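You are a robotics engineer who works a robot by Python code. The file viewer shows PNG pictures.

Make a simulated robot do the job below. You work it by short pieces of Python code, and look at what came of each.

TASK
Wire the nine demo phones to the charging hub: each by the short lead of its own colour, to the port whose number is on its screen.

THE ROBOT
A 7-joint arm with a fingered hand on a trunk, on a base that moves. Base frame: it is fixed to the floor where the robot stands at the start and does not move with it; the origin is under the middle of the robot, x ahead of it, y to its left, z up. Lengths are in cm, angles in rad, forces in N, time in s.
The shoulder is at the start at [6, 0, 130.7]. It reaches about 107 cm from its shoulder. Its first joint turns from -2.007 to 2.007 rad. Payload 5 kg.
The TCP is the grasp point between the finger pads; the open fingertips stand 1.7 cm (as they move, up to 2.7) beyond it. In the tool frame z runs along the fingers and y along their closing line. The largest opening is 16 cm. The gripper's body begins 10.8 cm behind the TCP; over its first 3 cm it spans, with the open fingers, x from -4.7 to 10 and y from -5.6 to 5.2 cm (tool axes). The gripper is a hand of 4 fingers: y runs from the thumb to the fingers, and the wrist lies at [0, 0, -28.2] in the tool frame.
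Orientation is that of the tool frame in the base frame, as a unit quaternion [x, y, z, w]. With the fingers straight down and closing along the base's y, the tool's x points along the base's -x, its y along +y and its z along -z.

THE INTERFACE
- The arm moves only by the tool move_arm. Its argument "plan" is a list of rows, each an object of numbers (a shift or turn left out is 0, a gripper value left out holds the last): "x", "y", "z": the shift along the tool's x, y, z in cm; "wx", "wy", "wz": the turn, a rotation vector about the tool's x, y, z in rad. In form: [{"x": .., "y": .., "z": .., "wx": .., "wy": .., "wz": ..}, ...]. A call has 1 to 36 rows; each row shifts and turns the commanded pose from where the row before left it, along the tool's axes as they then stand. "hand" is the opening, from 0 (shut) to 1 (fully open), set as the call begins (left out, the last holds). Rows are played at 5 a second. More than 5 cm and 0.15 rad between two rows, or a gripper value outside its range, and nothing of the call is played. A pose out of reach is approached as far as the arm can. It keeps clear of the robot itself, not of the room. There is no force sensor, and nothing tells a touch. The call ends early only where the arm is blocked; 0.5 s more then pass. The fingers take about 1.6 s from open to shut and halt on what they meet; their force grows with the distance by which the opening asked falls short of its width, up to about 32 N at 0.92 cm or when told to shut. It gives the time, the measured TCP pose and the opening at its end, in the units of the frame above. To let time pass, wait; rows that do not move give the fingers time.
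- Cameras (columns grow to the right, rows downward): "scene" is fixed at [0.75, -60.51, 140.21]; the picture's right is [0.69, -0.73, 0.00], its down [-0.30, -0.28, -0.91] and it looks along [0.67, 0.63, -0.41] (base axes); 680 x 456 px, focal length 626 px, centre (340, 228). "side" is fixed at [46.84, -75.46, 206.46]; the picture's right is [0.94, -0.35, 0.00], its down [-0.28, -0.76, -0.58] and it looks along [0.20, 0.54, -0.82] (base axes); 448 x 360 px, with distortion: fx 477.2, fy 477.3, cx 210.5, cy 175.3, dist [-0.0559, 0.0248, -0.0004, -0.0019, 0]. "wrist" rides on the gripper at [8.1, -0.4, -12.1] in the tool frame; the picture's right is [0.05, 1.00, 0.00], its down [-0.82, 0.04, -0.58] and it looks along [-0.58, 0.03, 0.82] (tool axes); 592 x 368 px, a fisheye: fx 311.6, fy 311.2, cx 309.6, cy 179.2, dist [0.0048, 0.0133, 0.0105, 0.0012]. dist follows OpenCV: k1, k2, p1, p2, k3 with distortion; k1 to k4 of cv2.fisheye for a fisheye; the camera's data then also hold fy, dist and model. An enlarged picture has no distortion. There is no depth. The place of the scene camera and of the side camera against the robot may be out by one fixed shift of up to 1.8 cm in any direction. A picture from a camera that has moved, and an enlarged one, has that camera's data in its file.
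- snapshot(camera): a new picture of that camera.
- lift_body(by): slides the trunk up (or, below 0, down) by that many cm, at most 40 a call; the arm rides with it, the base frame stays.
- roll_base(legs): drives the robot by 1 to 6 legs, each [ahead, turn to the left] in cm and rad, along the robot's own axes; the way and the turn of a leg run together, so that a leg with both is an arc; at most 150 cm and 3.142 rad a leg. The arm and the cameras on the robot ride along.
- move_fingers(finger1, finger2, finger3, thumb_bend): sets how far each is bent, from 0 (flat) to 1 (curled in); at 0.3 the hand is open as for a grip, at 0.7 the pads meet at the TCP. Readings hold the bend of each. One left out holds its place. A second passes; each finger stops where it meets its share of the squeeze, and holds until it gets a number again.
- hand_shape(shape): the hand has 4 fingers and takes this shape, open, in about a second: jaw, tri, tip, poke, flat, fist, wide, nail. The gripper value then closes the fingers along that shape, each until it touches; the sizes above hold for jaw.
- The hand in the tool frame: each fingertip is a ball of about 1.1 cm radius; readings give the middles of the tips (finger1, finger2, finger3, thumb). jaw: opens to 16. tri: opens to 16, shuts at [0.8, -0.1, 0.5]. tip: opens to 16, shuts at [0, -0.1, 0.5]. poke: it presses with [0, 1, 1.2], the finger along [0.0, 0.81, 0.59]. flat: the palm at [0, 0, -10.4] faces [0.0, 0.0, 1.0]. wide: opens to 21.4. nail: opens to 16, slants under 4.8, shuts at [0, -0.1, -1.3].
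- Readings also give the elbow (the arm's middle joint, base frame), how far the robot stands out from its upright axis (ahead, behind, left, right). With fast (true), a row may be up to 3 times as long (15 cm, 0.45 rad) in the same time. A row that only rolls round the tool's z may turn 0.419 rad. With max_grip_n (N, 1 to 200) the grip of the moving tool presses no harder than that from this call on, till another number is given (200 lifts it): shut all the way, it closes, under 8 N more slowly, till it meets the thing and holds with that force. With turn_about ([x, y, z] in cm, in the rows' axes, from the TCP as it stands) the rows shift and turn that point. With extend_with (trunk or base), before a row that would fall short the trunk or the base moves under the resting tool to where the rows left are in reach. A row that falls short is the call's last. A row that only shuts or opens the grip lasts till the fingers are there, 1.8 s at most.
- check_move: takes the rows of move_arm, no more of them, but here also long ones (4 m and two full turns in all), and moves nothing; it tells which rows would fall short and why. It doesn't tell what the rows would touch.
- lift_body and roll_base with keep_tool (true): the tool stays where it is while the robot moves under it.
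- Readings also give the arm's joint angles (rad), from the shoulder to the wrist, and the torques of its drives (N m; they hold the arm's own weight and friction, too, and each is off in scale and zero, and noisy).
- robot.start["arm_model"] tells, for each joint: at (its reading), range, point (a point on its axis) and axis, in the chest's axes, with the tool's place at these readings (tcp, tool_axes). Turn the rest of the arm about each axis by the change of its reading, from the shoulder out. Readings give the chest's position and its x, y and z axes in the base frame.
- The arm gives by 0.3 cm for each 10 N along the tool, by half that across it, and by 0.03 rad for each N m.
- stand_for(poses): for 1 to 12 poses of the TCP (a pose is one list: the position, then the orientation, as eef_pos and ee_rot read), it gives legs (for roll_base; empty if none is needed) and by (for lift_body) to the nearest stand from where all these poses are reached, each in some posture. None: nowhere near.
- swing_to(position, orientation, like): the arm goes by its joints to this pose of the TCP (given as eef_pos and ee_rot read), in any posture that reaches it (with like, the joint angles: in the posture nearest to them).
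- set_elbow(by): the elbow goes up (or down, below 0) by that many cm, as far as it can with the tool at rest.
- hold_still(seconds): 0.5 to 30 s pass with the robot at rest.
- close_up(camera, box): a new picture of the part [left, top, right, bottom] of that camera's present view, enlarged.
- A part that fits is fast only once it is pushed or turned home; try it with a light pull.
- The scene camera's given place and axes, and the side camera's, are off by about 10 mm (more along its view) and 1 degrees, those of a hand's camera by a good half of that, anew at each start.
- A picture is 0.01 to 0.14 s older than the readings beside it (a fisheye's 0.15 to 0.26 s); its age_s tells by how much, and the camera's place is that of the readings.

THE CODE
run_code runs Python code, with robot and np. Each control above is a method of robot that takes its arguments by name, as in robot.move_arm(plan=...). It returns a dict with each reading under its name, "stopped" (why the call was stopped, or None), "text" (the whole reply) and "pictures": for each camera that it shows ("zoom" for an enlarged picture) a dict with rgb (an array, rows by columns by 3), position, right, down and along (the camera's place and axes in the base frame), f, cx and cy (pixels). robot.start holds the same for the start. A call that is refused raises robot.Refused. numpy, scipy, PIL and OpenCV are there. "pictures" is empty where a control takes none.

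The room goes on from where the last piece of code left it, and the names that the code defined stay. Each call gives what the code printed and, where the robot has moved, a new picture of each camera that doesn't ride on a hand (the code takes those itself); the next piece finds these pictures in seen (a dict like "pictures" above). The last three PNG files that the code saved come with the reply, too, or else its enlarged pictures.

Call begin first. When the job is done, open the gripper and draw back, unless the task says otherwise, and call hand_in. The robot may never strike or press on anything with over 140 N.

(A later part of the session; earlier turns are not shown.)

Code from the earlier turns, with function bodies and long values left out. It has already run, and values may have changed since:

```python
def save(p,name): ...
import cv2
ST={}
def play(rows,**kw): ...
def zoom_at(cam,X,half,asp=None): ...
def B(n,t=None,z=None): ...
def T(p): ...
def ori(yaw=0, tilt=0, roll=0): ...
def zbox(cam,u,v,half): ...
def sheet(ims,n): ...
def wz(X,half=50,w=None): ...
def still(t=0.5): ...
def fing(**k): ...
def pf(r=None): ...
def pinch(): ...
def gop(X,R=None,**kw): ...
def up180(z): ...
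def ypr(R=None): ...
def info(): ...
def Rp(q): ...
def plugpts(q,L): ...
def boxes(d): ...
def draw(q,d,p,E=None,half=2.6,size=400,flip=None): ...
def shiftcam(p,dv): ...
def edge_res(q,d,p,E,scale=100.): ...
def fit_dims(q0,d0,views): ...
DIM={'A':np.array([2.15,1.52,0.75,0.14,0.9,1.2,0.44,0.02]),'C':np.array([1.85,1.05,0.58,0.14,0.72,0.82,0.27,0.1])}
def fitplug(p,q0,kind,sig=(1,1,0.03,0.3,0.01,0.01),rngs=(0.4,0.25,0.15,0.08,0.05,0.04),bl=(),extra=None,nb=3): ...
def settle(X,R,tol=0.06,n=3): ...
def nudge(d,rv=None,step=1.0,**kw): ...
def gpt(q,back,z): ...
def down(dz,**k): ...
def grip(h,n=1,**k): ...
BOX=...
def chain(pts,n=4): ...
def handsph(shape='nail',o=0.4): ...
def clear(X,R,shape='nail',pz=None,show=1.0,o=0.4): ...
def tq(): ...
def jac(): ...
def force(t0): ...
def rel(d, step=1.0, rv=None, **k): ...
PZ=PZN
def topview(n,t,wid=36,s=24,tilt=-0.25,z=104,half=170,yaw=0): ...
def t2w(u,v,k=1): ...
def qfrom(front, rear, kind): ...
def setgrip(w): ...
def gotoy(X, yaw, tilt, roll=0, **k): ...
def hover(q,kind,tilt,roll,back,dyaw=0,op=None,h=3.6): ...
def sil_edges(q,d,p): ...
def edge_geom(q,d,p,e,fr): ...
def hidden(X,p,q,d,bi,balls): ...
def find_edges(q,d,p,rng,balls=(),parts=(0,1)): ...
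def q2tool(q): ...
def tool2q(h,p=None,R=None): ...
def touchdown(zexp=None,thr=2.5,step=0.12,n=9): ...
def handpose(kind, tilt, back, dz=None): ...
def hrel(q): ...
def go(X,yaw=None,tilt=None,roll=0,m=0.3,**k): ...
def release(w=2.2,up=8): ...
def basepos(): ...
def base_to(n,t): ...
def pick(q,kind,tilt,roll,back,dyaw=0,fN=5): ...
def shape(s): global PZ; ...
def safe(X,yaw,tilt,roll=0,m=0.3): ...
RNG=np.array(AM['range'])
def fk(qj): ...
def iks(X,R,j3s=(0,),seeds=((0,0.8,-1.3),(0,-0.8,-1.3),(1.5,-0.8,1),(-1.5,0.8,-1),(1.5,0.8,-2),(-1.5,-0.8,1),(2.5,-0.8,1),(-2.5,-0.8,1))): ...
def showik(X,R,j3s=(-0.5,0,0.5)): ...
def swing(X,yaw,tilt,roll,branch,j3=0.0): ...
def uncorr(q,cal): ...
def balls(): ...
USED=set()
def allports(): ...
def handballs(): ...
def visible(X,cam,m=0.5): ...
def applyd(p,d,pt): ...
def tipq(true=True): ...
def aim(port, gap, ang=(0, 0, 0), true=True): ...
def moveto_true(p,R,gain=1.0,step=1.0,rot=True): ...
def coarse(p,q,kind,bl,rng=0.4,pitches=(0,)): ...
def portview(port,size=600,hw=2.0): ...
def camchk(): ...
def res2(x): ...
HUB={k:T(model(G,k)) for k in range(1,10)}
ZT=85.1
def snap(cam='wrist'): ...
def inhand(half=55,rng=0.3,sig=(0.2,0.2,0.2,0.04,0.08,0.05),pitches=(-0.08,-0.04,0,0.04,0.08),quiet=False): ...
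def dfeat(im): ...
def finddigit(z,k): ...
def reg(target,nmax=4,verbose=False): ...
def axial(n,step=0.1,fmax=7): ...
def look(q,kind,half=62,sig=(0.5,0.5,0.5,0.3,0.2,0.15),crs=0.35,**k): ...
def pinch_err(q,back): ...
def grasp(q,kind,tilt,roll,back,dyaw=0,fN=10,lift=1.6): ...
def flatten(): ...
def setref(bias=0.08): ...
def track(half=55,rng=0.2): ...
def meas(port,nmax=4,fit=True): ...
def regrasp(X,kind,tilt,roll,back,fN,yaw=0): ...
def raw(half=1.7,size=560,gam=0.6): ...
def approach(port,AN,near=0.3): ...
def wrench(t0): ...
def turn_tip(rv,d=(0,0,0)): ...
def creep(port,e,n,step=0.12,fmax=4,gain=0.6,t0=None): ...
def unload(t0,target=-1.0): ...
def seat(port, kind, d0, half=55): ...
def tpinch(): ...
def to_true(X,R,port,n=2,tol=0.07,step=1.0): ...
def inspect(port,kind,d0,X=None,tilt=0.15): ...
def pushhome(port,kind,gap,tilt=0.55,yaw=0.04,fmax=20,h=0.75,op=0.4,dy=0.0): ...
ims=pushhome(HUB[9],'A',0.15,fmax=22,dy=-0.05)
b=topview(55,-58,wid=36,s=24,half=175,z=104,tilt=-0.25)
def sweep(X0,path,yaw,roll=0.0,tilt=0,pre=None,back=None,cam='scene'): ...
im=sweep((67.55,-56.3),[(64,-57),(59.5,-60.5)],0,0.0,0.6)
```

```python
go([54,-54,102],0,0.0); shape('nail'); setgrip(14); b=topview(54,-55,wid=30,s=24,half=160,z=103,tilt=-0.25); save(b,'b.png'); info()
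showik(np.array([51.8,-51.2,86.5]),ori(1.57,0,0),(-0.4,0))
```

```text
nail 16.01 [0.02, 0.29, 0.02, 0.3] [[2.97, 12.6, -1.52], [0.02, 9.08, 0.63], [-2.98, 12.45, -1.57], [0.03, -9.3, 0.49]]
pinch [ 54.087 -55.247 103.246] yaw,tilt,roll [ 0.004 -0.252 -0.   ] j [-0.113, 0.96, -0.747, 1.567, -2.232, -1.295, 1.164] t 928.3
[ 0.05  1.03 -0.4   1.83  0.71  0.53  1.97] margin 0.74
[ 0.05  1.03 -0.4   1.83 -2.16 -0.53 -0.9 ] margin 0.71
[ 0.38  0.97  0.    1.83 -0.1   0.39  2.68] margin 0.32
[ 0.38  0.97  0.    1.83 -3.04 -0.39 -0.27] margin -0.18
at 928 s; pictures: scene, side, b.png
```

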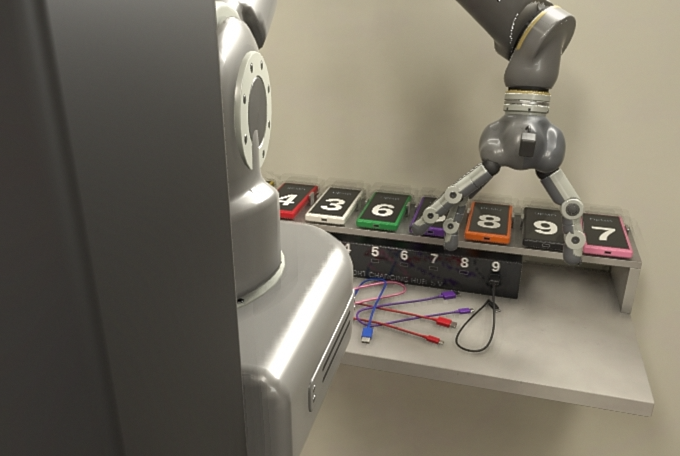

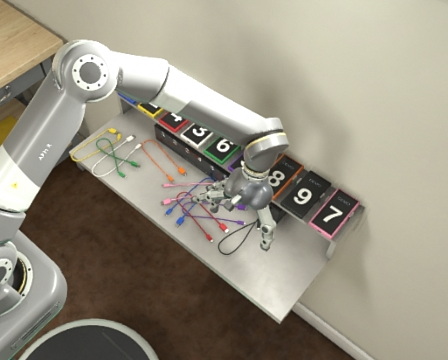

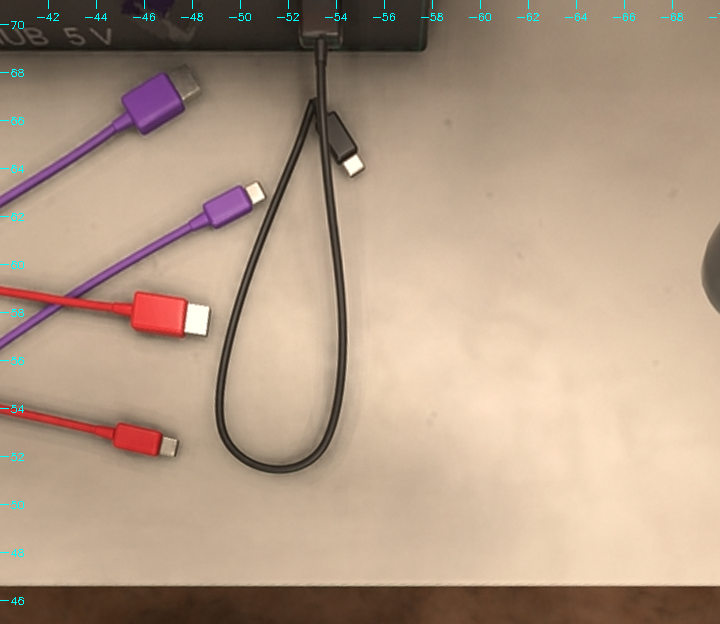

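```python
def cablegrip(X,yaw,tilt=0.0,roll=0.0,op=1.4,fN=25):
    R=ori(yaw,tilt,roll); X=np.array([X[0],X[1],ZT+2.2]); print([x for x in clear(X-[0,0,0.8],R,show=0.5,o=0.3) if x[1]!='table' or x[0] in('f1','f3')])
    if abs(ST['r']['gripper_width']-op)>0.3: setgrip(op)
    go(X+[0,0,6],yaw,tilt,roll); gop(X,R,step=2); still(); snap(); rel(X-pinch()); still(); a=up180(wz(pinch()-[0,0,1.5],70))
    touchdown(); grip(0.0,max_grip_n=fN); still(1); pf(); rel([0,0,0.8]); rel([0,0,0.8]); still(); b=up180(wz(pinch()-[0,0,1],70))
    return cv2.resize(np.hstack([a,b]),None,fx=0.7,fy=0.7,interpolation=cv2.INTER_AREA)
ST['yaw']=0; go([52,-52,100],1.57,0)
save(cablegrip((51.5,-51.6),1.57),'a.png'); info()
```

```text
[]
touch [ 51.492 -51.417  86.14 ] [0.768 0.274 1.252]
nail 0.0 [0.14, 0.76, 0.14, 0.85] [[3.0, 11.1, -0.23], [-0.03, 0.7, -1.22], [-3.03, 11.01, -0.31], [-0.02, -1.13, -1.38]]
pinch [ 51.592 -51.416  87.663] yaw,tilt,roll [1.568 0.008 0.005] j [0.169, 0.97, -0.265, 1.845, -2.438, -0.476, -0.726] t 951.4
at 951 s; pictures: scene, side, a.png
```

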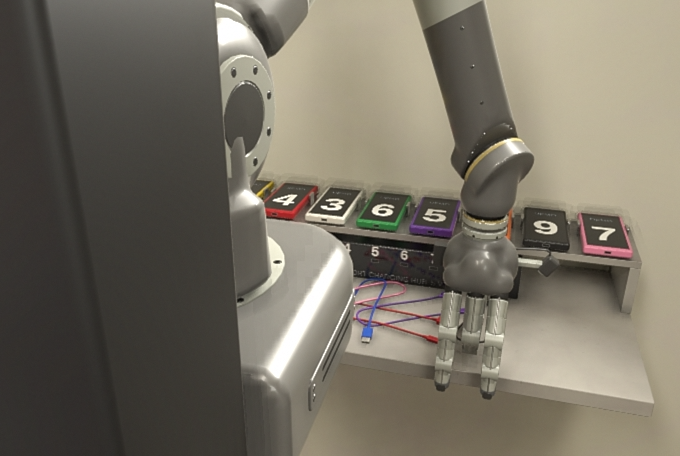

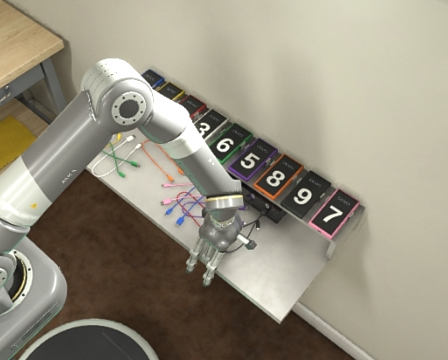

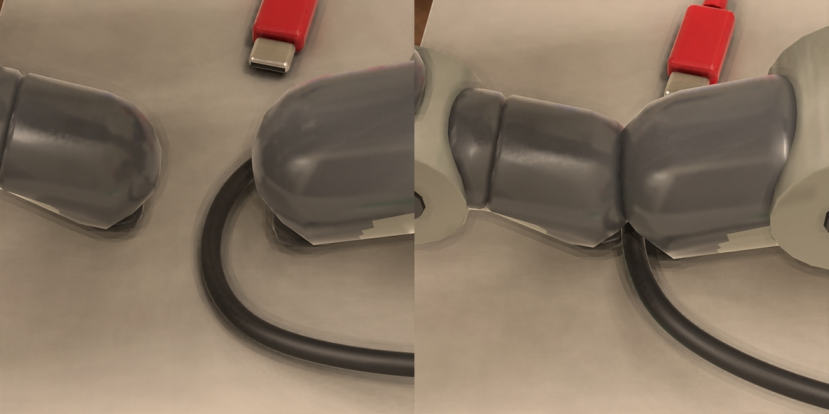

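```python
import inspect as _insp
names=['ori','pinch','ypr','info','pf','still','go','gotoy','gop','settle','rel','down','touchdown','force','wrench','tq','clear','shape','grip','setgrip','fing','release','snap','wz','up180','zbox','zoom_at','save','sheet','topview','qfrom','top','front','look','hover','grasp','regrasp','cablegrip','inhand','hrel','setref','track','reg','meas','tipq','aim','moveto_true','to_true','tpinch','approach','creep','turn_tip','unload','seat','pushhome','inspect','raw','portview','sweep','base_to','basepos','iks','showik','swing','flatten','play']
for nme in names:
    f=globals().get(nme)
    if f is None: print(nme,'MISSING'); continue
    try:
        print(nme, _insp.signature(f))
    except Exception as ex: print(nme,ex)
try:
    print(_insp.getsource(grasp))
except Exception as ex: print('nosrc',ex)
print(info())
im=snap()
save(im['rgb'],'w.png') if False else None
print(type(im), im.keys() if hasattr(im,'keys') else None)
```

```text
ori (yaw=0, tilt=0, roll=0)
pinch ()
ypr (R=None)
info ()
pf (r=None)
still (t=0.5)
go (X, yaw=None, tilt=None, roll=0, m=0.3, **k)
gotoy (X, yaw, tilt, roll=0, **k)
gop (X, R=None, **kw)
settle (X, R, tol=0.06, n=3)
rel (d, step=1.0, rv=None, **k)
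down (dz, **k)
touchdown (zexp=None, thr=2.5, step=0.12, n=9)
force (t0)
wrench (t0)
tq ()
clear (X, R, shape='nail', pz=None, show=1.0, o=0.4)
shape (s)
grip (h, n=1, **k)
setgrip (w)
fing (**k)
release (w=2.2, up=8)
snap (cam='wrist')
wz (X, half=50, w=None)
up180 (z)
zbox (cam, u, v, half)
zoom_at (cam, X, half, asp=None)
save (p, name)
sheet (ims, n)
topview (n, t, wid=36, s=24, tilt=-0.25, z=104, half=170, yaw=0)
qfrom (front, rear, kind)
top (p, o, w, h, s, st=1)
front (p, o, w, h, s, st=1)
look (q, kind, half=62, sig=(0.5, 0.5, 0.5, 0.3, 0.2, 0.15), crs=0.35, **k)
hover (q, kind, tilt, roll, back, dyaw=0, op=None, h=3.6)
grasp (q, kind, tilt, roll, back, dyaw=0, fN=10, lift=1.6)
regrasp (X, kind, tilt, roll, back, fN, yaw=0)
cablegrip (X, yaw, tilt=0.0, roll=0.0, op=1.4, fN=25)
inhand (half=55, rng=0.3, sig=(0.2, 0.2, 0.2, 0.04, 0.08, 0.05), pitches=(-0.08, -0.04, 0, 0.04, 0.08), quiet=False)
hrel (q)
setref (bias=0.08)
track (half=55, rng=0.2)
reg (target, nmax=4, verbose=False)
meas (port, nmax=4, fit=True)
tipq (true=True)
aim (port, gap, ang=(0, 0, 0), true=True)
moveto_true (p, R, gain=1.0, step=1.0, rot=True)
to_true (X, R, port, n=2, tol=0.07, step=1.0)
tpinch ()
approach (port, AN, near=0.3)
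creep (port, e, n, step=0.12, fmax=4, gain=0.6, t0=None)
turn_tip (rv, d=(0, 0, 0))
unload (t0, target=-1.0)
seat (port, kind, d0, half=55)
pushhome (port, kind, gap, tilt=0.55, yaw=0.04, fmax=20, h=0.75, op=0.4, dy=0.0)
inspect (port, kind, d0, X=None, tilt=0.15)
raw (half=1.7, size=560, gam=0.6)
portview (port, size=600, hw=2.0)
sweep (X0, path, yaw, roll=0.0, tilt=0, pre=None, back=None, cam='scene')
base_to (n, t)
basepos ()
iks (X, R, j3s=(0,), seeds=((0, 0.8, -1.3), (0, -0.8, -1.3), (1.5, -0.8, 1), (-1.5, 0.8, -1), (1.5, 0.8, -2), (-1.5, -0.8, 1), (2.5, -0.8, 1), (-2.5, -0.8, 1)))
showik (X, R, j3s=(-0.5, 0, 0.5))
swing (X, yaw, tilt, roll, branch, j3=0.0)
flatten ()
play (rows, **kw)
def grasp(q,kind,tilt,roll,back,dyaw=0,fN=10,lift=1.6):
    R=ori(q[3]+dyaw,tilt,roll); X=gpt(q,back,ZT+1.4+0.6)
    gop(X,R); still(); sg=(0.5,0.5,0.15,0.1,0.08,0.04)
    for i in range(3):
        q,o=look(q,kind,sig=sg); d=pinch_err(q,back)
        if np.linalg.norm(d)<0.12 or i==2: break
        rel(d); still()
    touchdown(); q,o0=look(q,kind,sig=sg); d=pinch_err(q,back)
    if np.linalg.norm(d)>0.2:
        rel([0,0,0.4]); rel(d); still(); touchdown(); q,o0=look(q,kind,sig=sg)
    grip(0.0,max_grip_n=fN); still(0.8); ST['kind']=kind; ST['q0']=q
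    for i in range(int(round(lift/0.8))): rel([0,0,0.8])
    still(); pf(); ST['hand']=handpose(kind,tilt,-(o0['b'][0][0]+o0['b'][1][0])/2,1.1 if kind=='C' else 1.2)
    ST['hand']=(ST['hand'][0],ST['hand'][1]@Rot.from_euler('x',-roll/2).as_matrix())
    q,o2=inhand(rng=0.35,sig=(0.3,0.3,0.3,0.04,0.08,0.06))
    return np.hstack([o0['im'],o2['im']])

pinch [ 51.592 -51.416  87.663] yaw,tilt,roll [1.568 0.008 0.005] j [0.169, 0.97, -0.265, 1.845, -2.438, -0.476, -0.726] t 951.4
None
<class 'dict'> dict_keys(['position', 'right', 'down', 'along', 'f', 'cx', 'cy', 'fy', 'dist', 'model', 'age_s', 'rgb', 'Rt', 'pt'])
at 951 s; pictures: none, as the robot has not moved
```

```python
print(BOX,PZ)
z=zoom_at('side',B([60,-33,86]),150); save(z,'a.png'); print(z['rgb'].shape)
z=zoom_at('scene',B([60,-55,88]),170); save(z,'b.png')
save(snap(),'c.png')
```

```text
{'hub': ([np.float64(69.22357822889634), np.float64(-57.92876518199682), np.float64(80.00341787422748)], [np.float64(84.00357822889634), np.float64(-8.028765181996821), np.float64(91.90341787422749)]), 'shelf': ([np.float64(69.85357822889634), np.float64(-75.92876518199682), np.float64(93.20341787422748)], [np.float64(84.00357822889634), np.float64(9.671234818003178), np.float64(94.40341787422749)]), 'sideL': ([np.float64(69.85357822889634), np.float64(8.271234818003178), np.float64(80.00341787422748)], [np.float64(84.00357822889634), np.float64(9.671234818003178), np.float64(94.00341787422748)]), 'sideR': ([np.float64(69.85357822889634), np.float64(-75.92876518199682), np.float64(80.00341787422748)], [np.float64(84.00357822889634), np.float64(-74.32876518199683), np.float64(94.00341787422748)]), 'phones': ([np.float64(69.22357822889634), np.float64(-74.22876518199682), np.float64(95.00341787422748)], [np.float64(84.00357822889634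), np.float64(8.37123481800318), np.float64(96.40341787422749)]), 'clips': ([np.float64(73.00357822889634), np.float64(-74.92876518199682), np.float64(95.00341787422748)], [np.float64(84.00357822889634), np.float64(9.071234818003179), np.float64(97.30341787422748)]), 'wall': ([np.float64(83.50357822889634), np.float64(-199.92876518199682), np.float64(0.0034178742274872387)], [np.float64(100.00357822889634), np.float64(200.07123481800318), np.float64(300.00341787422747)]), 'table': ([np.float64(47.00357822889634), np.float64(-75.72876518199682), np.float64(82.00341787422748)], [np.float64(84.00357822889634), np.float64(9.671234818003178), np.float64(85.10341787422747)])} [ 0.   -0.1  -1.28]
(358, 448, 3)
at 951 s; pictures: a.png, b.png, c.png
```

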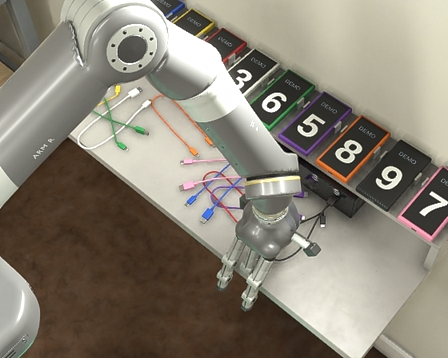

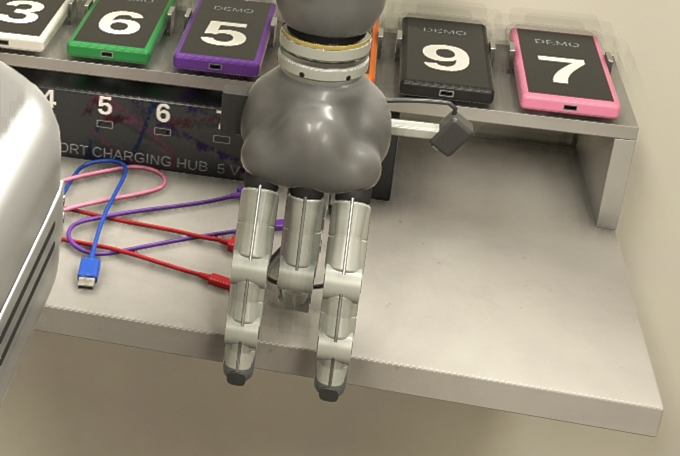

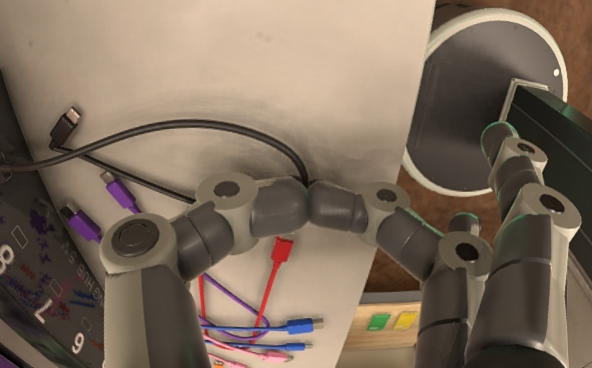

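```python
print(RNG)
for y in (2.2,2.8,3.4):
    print(y); showik([60,-63,100],ori(y,0,0),j3s=(-0.3,))
```

```text
[[-1.955  1.955]
 [-0.314  2.705]
 [-2.566  2.566]
 [ 0.035  2.566]
 [-2.862  2.862]
 [-2.862  2.862]
 [-3.002  3.002]]
2.2
[ 0.31  0.92 -0.3   1.46  0.08  0.95  1.55] margin 1.11
[ 0.31  0.92 -0.3   1.46 -2.56 -0.95 -1.09] margin 0.30
2.8
[ 0.31  0.92 -0.3   1.45  0.08  0.95  0.95] margin 1.11
[ 0.31  0.92 -0.3   1.45 -2.56 -0.95 -1.69] margin 0.30
3.4
[ 0.31  0.92 -0.3   1.45  0.08  0.95  0.35] margin 1.11
[ 0.31  0.92 -0.3   1.45 -2.56 -0.95 -2.29] margin 0.30
at 951 s; pictures: none, as the robot has not moved
```

```python
ims=[]
t0=tq()
for X,y in (([53.5,-54,92],1.8),([57,-59,97],2.4),([60,-61.5,100],2.9)):
    go(X,y,0,0,step=1.2,astep=0.07); still(); ims.append(zoom_at('scene',B([63,-58,92]),130)['rgb'])
ims.append(cv2.resize(snap()['rgb'],ims[0].shape[1::-1]))
save(sheet(ims,2),'a.png'); info()
```

```text
pinch [ 59.98  -61.509 100.016] yaw,tilt,roll [2.903 0.002 0.003] j [0.239, 0.92, -0.374, 1.485, -2.484, -0.948, -1.824] t 958.6
at 959 s; pictures: scene, side, a.png
```

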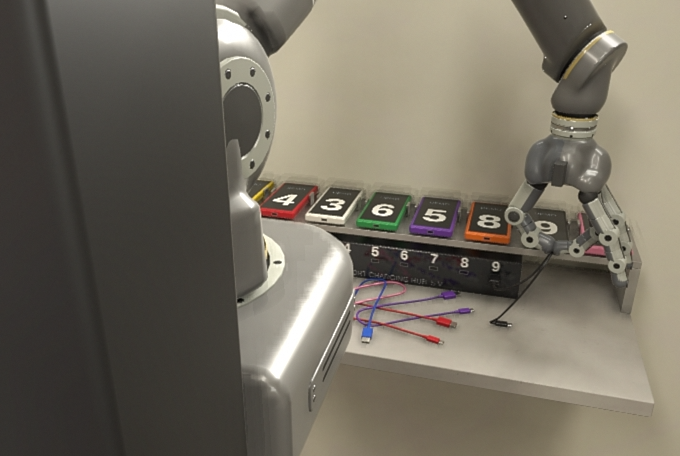

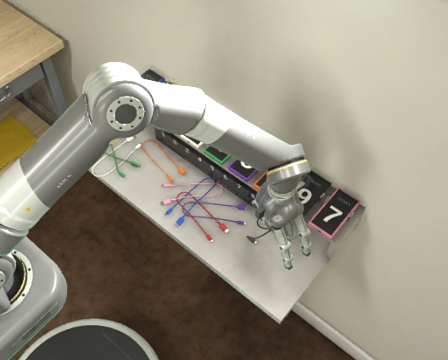

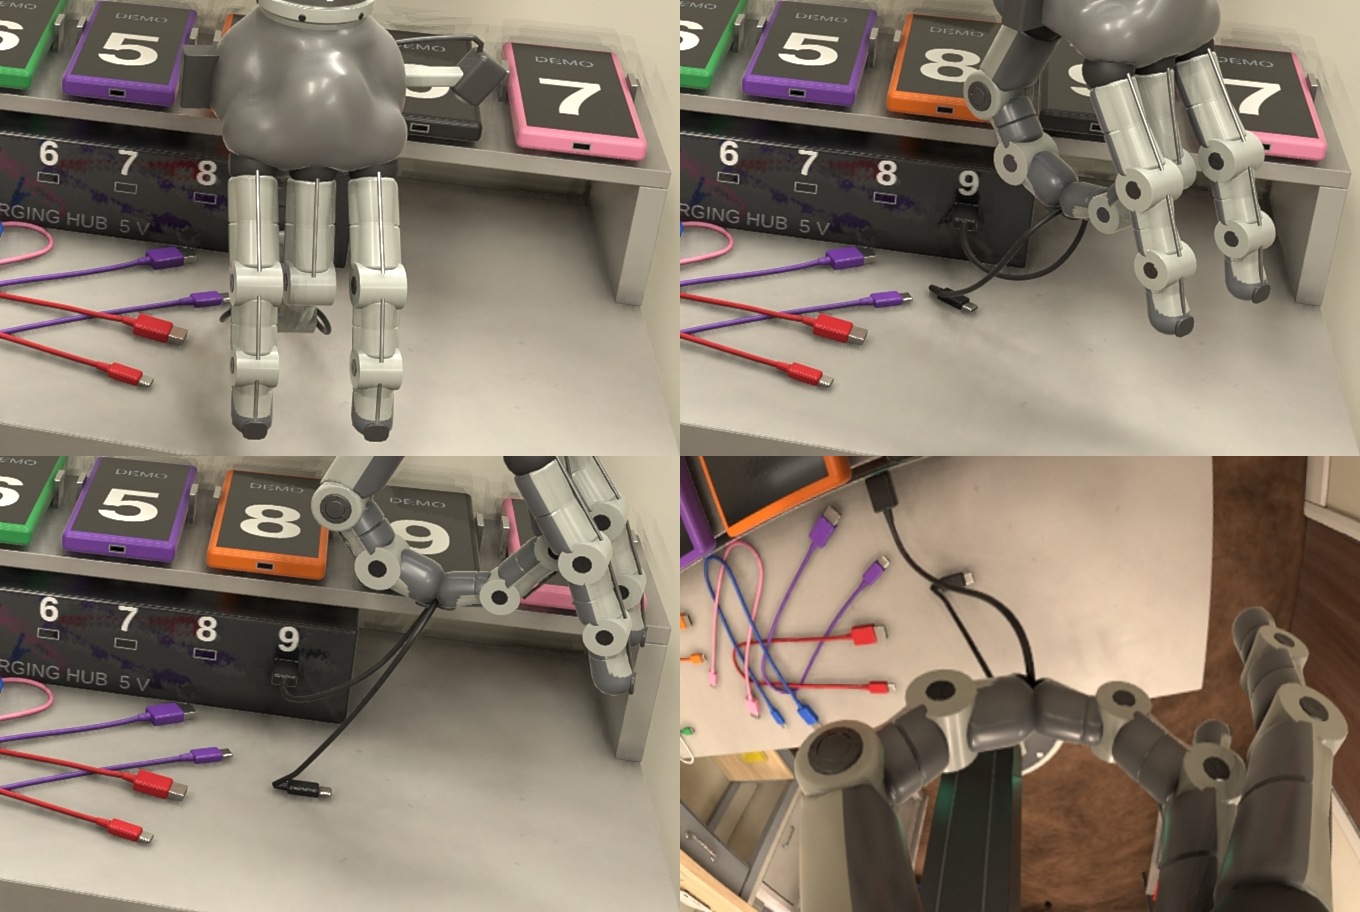

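```python
ims=[]
for X,y in (([61.5,-61.5,102],3.1),([62.5,-61.3,103.6],3.3)):
    go(X,y,0,0,step=0.7,astep=0.07); still(); ims.append(zoom_at('scene',B([63,-58,93]),120)['rgb']); ims.append(cv2.resize(snap()['rgb'],ims[0].shape[1::-1]))
save(sheet(ims,2),'a.png'); info()
```

```text
pinch [ 62.532 -61.545 103.745] yaw,tilt,roll [-2.982  0.004  0.001] j [0.241, 0.902, -0.365, 1.389, -2.492, -1.075, -2.121] t 961.9
at 962 s; pictures: scene, side, a.png
```

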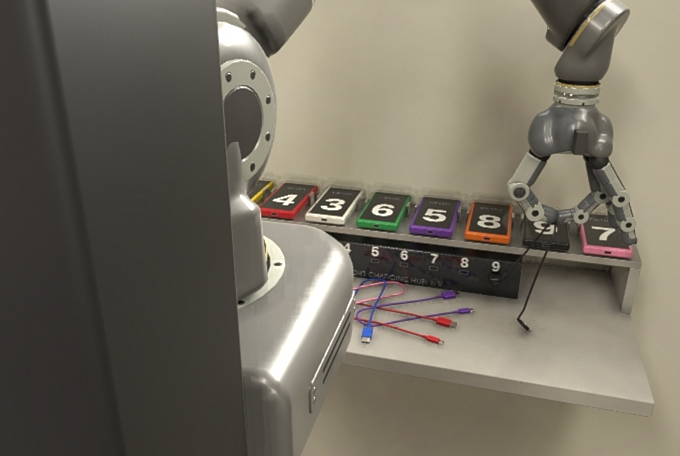

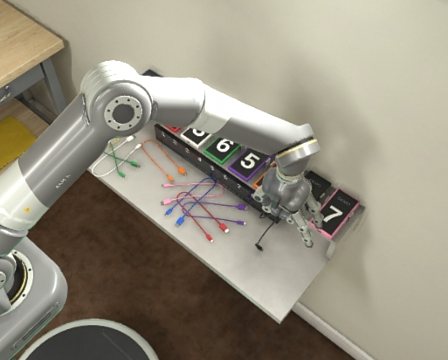

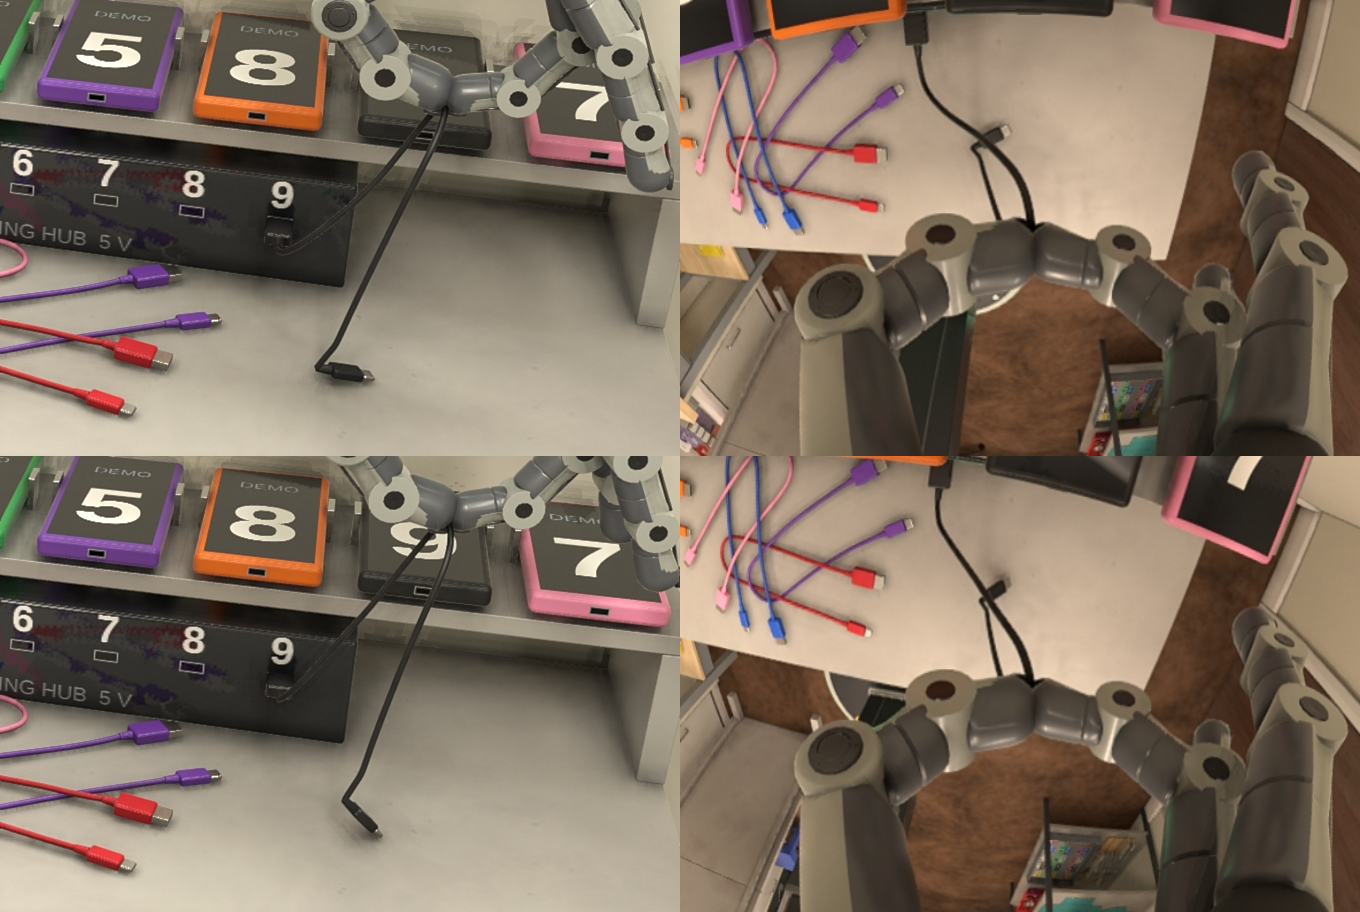

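```python
ims=[]
for X,y in (([58.5,-61,101.6],3.4),([54,-59.5,98],3.6),([51,-57.5,93],3.8)):
    go(X,y,0,0,step=0.9,astep=0.07); still(); ims.append(zoom_at('scene',B([60,-58,91]),130)['rgb'])
ims.append(cv2.resize(snap()['rgb'],ims[0].shape[1::-1]))
save(sheet(ims,2),'a.png'); info()
```

```text
pinch [ 51.055 -57.5    93.324] yaw,tilt,roll [-2.482  0.003  0.003] j [0.318, 0.859, -0.223, 1.822, -2.644, -0.578, -2.84] t 968.6
at 969 s; pictures: scene, side, a.png
```

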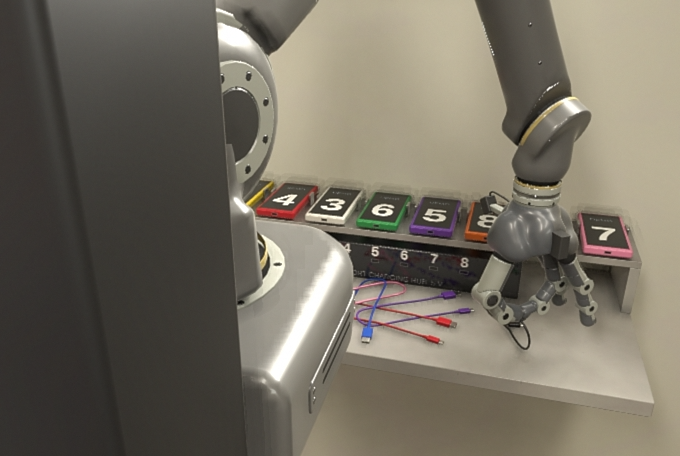

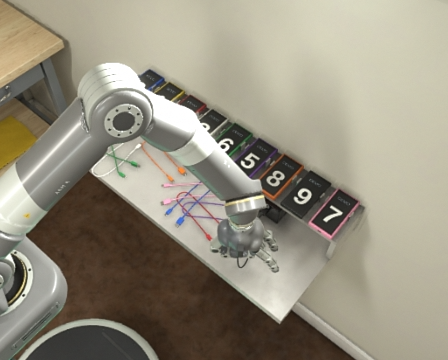

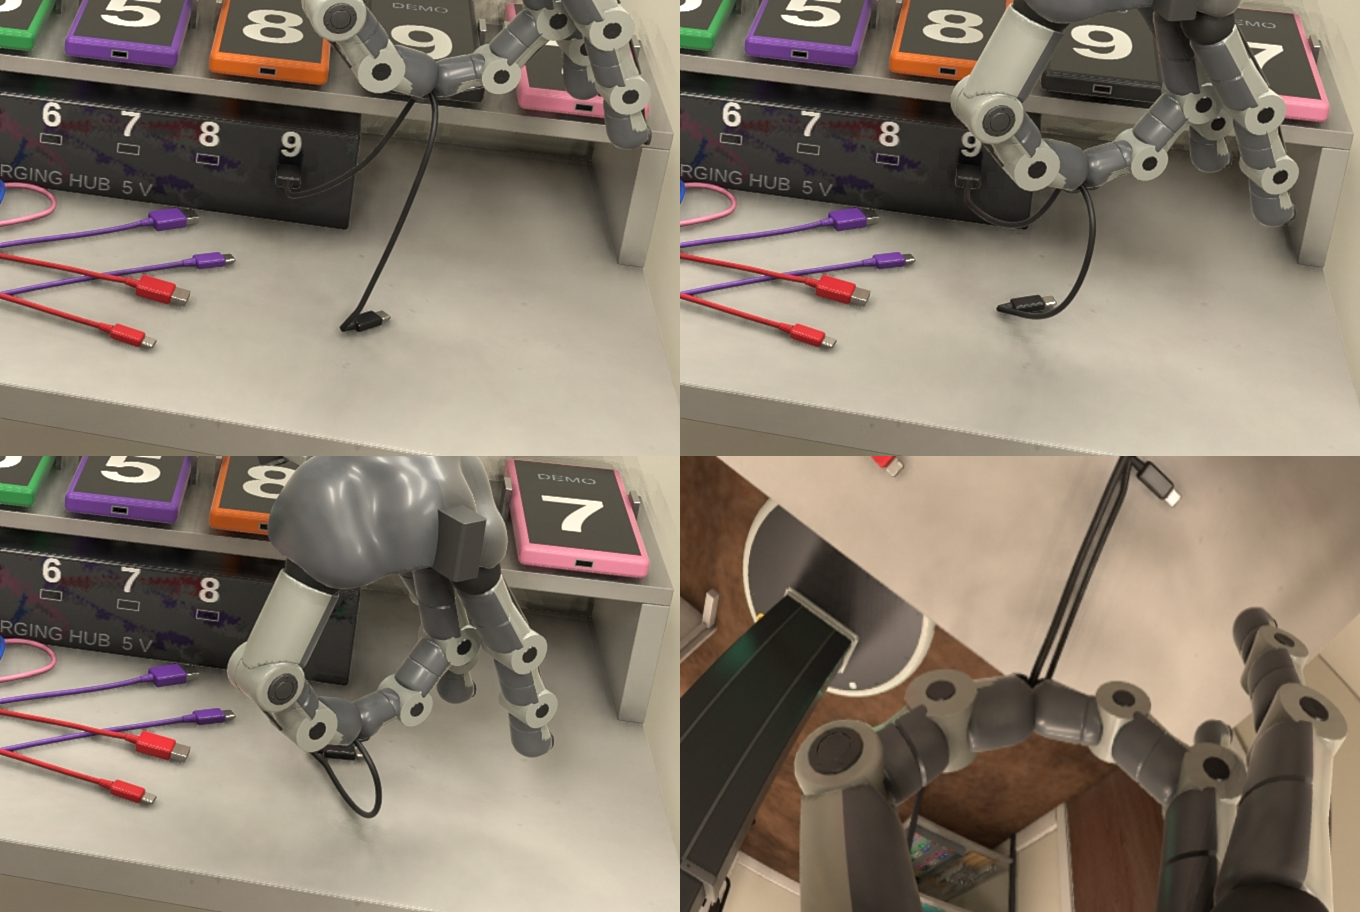

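```python
go([51,-54,89.5],3.7,0,0,step=0.9); still(); grip(3.0/16,max_grip_n=200); still(); rel([0,0,4],1.5); still()
a=zoom_at('scene',B([60,-58,89]),130)['rgb']
go([48,-54,108],3.7,0,0); go([48,-54,108],0,-0.1,0); setgrip(13); im=topview(54,-58,wid=30,s=28,half=150); save(im,'a.png'); save(a,'b.png'); info()
```

```text
pinch [ 54.127 -57.996 104.051] yaw,tilt,roll [-0.001 -0.249  0.005] j [-0.161, 1.056, -0.935, 1.524, -2.021, -1.424, 1.073] t 986.0
at 986 s; pictures: scene, side, a.png, b.png
```

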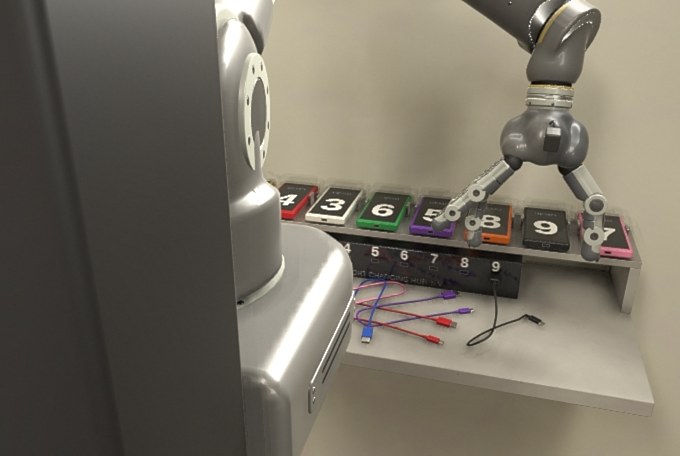

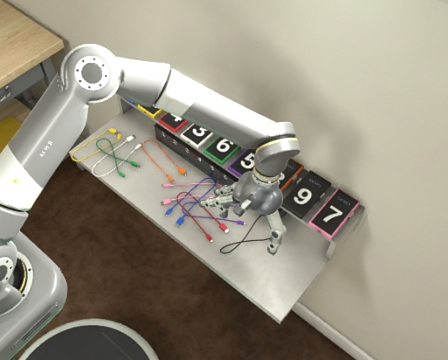

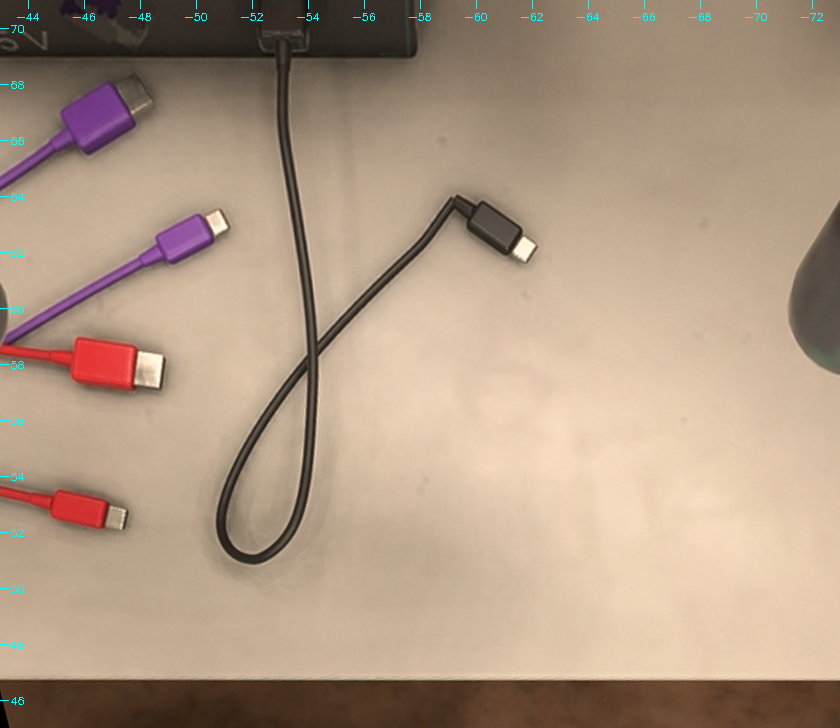

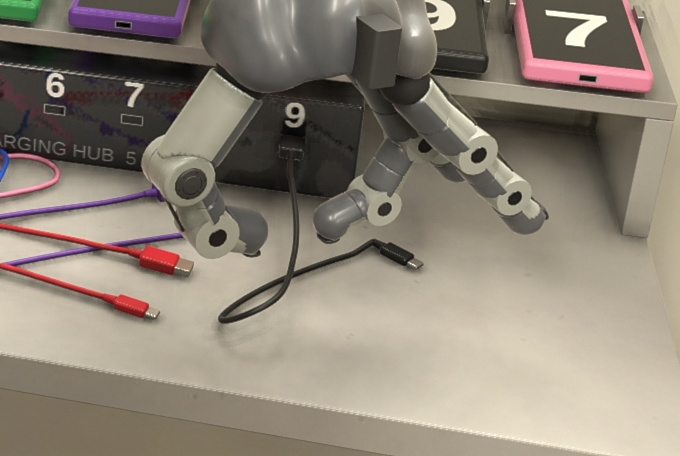

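```python
def rough(q,kind,dyaw,tilt=0.0,roll=0.08,back=None,fN=12,lift=1.6,op=None):
    back=DIM[kind][0]/2 if back is None else back
    q,o=hover(q,kind,tilt,roll,back,dyaw,op=op)
    if o['good']<0.5*o['n'] or o['good']<20: save(o['im'],'bad.png'); raise RuntimeError('poor fit')
    R=ori(q[3]+dyaw,tilt,roll); gop(gpt(q,back,ZT+2.0),R); still(); sg=(0.5,0.5,0.15,0.1,0.08,0.04)
    for i in range(2):
        q,o=look(q,kind,sig=sg); d=pinch_err(q,back)
        if np.linalg.norm(d)<0.15: break
        rel(d); still()
    touchdown(); snap(); ST['kind']=kind; ST['hand']=q2tool(q); grip(0.0,max_grip_n=fN); still(0.8)
    for i in range(int(round(lift/0.8))): rel([0,0,0.8])
    still(); pf(); return np.hstack([o['im'],raw(half=2.5,size=o['im'].shape[0])])
q=qfrom((531,256),(474,211),'C'); print(q)
q[3]+=0  # plug heading
im=rough(q,'C',np.pi,tilt=0.1,roll=0.08)
save(im,'a.png'); info()
```

```text
[ 62.311 -61.39   85.39   -2.239  -0.03    0.   ]
clearance []
plug [ 62.47 -61.41  85.23  -2.16   0.    -0.  ] fit 72/73 balls [-1.05 -2.18  3.52] [-0.66  1.84  3.36]
plug [ 62.49 -61.35  85.06  -2.16  -0.02  -0.05] fit 77/82 balls [-0.83 -2.08  2.13] [-0.75  1.97  2.17]
plug [ 62.55 -61.36  84.99  -2.16  -0.03  -0.06] fit 72/81 balls [-0.99 -2.12  2.11] [-0.9   1.92  2.2 ]
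touch [ 63.022 -60.488  86.263] [ 0.387 -1.665  4.244]
nail 0.11 [0.23, 0.74, 0.27, 0.6] [[2.99, 9.92, 0.29], [-0.03, 1.11, -1.06], [-2.99, 9.45, 0.56], [0.01, -1.64, -1.21]]
pinch [ 63.021 -60.555  87.665] yaw,tilt,roll [0.983 0.101 0.078] j [0.138, 1.311, -0.641, 1.216, -1.895, -1.159, -0.073] t 1007.1
at 1007 s; pictures: scene, side, a.png
```

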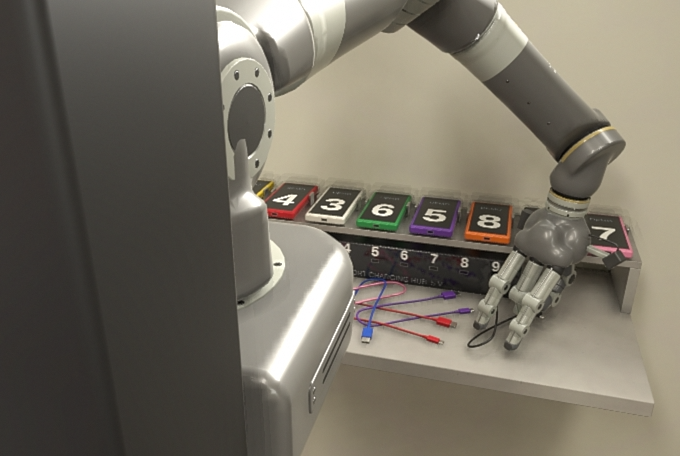

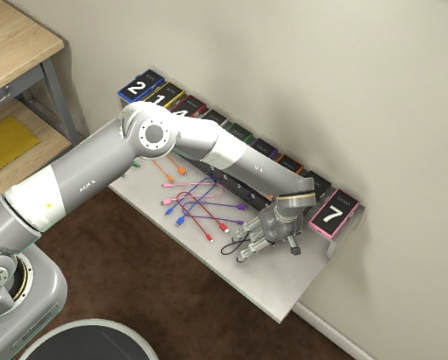

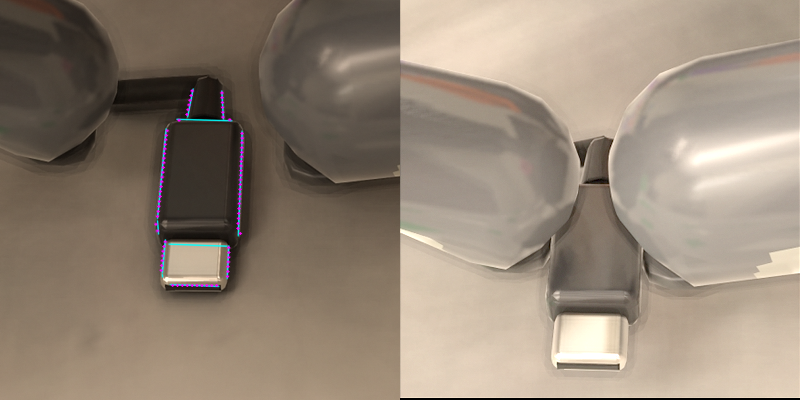

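```python
def putdown(X,yaw,tilt,roll=0.08,kind=None):
    kind=kind or ST['kind']
    go([X[0],X[1],87.6],yaw,tilt,roll,step=1.0,m=0.0); go([X[0],X[1],86.9],yaw,tilt,roll,step=0.7,m=None); still(); touchdown(thr=2)
    snap(); q=tool2q(ST['hand']); grip((DIM[kind][1]+0.9)/16,max_grip_n=200); still(); rel([0,0,1.0],0.5); rel([0,0,2],1); still()
    q[2]=ZT+DIM[kind][2]/2; q[4:]=0; return q
go([59,-63,91],1.3,0.05,0.08,step=1); go([56,-66,90],2.95,0.0,0.08,step=1,astep=0.1)
q=putdown([56,-66],2.95,0.0); print(q)
go([52,-64,100],2.95,0,0); go([50,-62,104],0,-0.1,0); setgrip(13); im=topview(54,-60,wid=30,s=28,half=150); save(im,'a.png'); info()
```

```text
touch [ 55.852 -66.     86.756] [-0.081  0.032  2.271]
[ 57.006 -66.274  85.39   -0.175   0.      0.   ]
pinch [ 54.142 -60.069 104.057] yaw,tilt,roll [-0.003 -0.248  0.007] j [-0.124, 1.084, -0.953, 1.489, -1.991, -1.449, 1.052] t 1030.7
at 1031 s; pictures: scene, side, a.png
```

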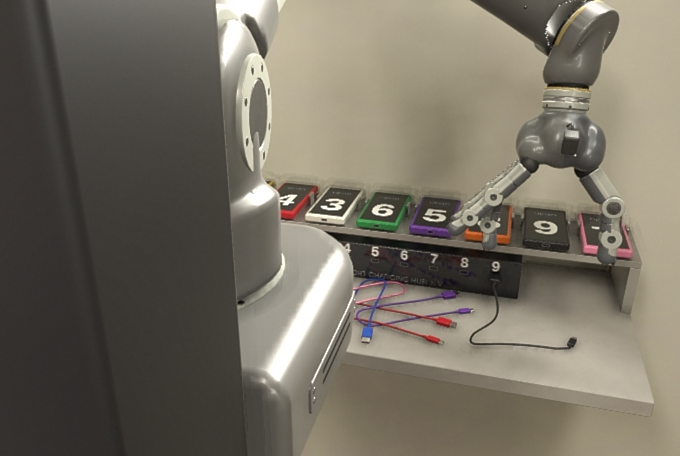

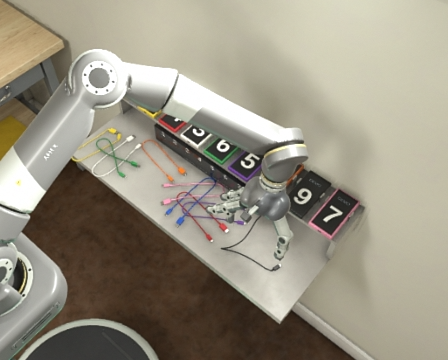

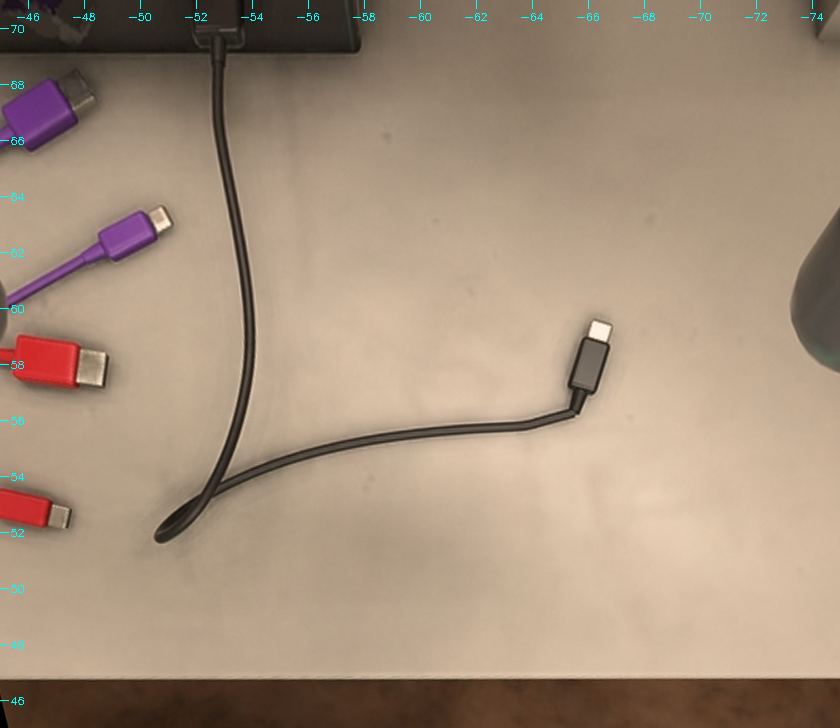

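```python
q=qfrom((602,321),(583,391),'C'); print(q)
q,o=hover(q,'C',0.45,0.09,1.7,h=4.2)
save(np.hstack([o['im'],cv2.resize(zoom_at('scene',B([57,-62,88]),110)['rgb'],(596,400))]),'a.png'); info()
```

```text
[ 58.831 -66.309  85.39   -0.265  -0.03    0.   ]
clearance [('f1', 'table', 0.22)]
plug [ 59.04 -66.39  85.1   -0.3    0.01   0.02] fit 55/62 balls [-1.87  1.9   4.14] [-1.89 -2.05  4.04]
pinch [ 57.165 -65.937  89.181] yaw,tilt,roll [-0.267  0.448  0.091] j [0.175, 1.127, -0.618, 1.792, -1.063, -0.798, -0.026] t 1038.2
at 1038 s; pictures: scene, side, a.png
```

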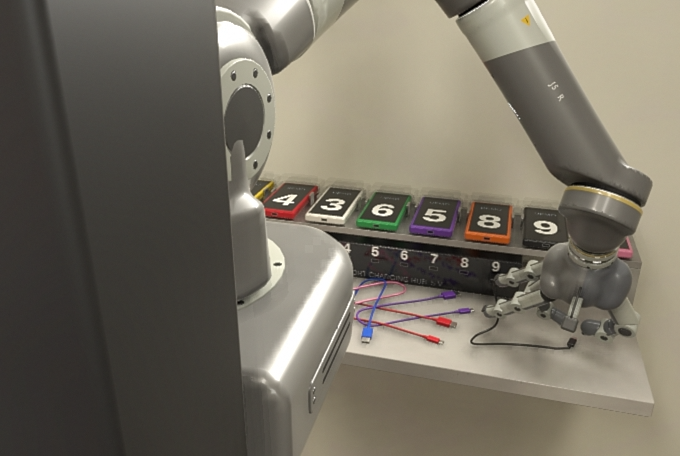

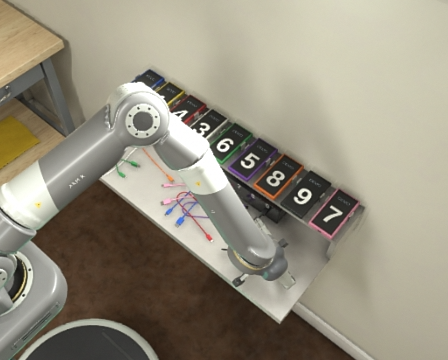

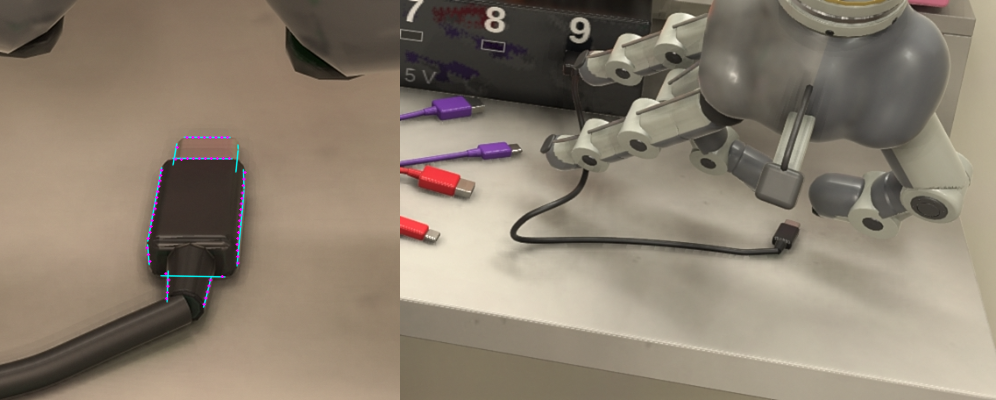

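```python
im=grasp(q,'C',0.45,0.09,1.7)
play([{}]*2,max_grip_n=32); still(); flatten(); q,o=inhand()
save(np.hstack([im,o['im']]),'a.png'); info()
```

```text
plug [ 59.08 -66.15  85.1   -0.28   0.01   0.02] fit 12/12 balls [-1.31  1.75  2.13] [-1.56 -2.2   2.06]
plug [ 59.03 -66.04  85.19  -0.37  -0.03   0.02] fit 17/17 balls [-1.81  1.68  1.98] [-1.69 -2.28  1.91]
plug [ 58.9  -65.88  85.26  -0.51  -0.12   0.02] fit 15/17 balls [-2.16  1.63  1.72] [-1.49 -2.28  1.72]
touch [ 57.282 -65.591  86.481] [ 0.362 -0.462  5.703]
plug [ 59.48 -65.78  85.38  -0.53  -0.16   0.01] fit 12/14 balls [-2.53  1.07  0.75] [-1.8  -2.82  0.77]
touch [ 57.975 -65.036  86.429] [-0.843 -1.477  4.959]
plug [ 59.51 -66.07  85.61  -0.56  -0.22   0.  ] fit 8/15 balls [-2.28  1.91  0.39] [-1.41 -2.01  0.4 ]
nail 0.0 [0.23, 0.75, 0.17, 0.84] [[3.02, 9.91, 0.28], [0.03, 0.78, -1.03], [-3.01, 10.47, 0.07], [0.02, -0.97, -1.4]]
in hand: tilt 0.473 yaw -0.017 roll -0.045 pos [-1.434  0.108  0.396] fit 5 4 0.0074 balls [-1.96  0.61  0.63] [-2.09 -1.15  0.89]
fingers 12.2 [0.0, 0.76, 0.01, 0.85] [[3.06, 12.54, -1.47], [-0.02, 0.6, -1.09], [-3.0, 12.45, -1.33], [0.05, -0.9, -1.41]]
in hand: tilt 0.498 yaw -0.010 roll -0.045 pos [-1.379  0.102  0.47 ] fit 4 3 0.0074 balls [-1.94  0.45  0.74] [-2.14 -1.07  0.92]
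pinch [ 58.133 -64.878  87.848] yaw,tilt,roll [-0.303  0.45   0.09 ] j [0.162, 1.147, -0.59, 1.78, -1.031, -0.749, -0.026] t 1066.1
at 1066 s; pictures: scene, side, a.png
```

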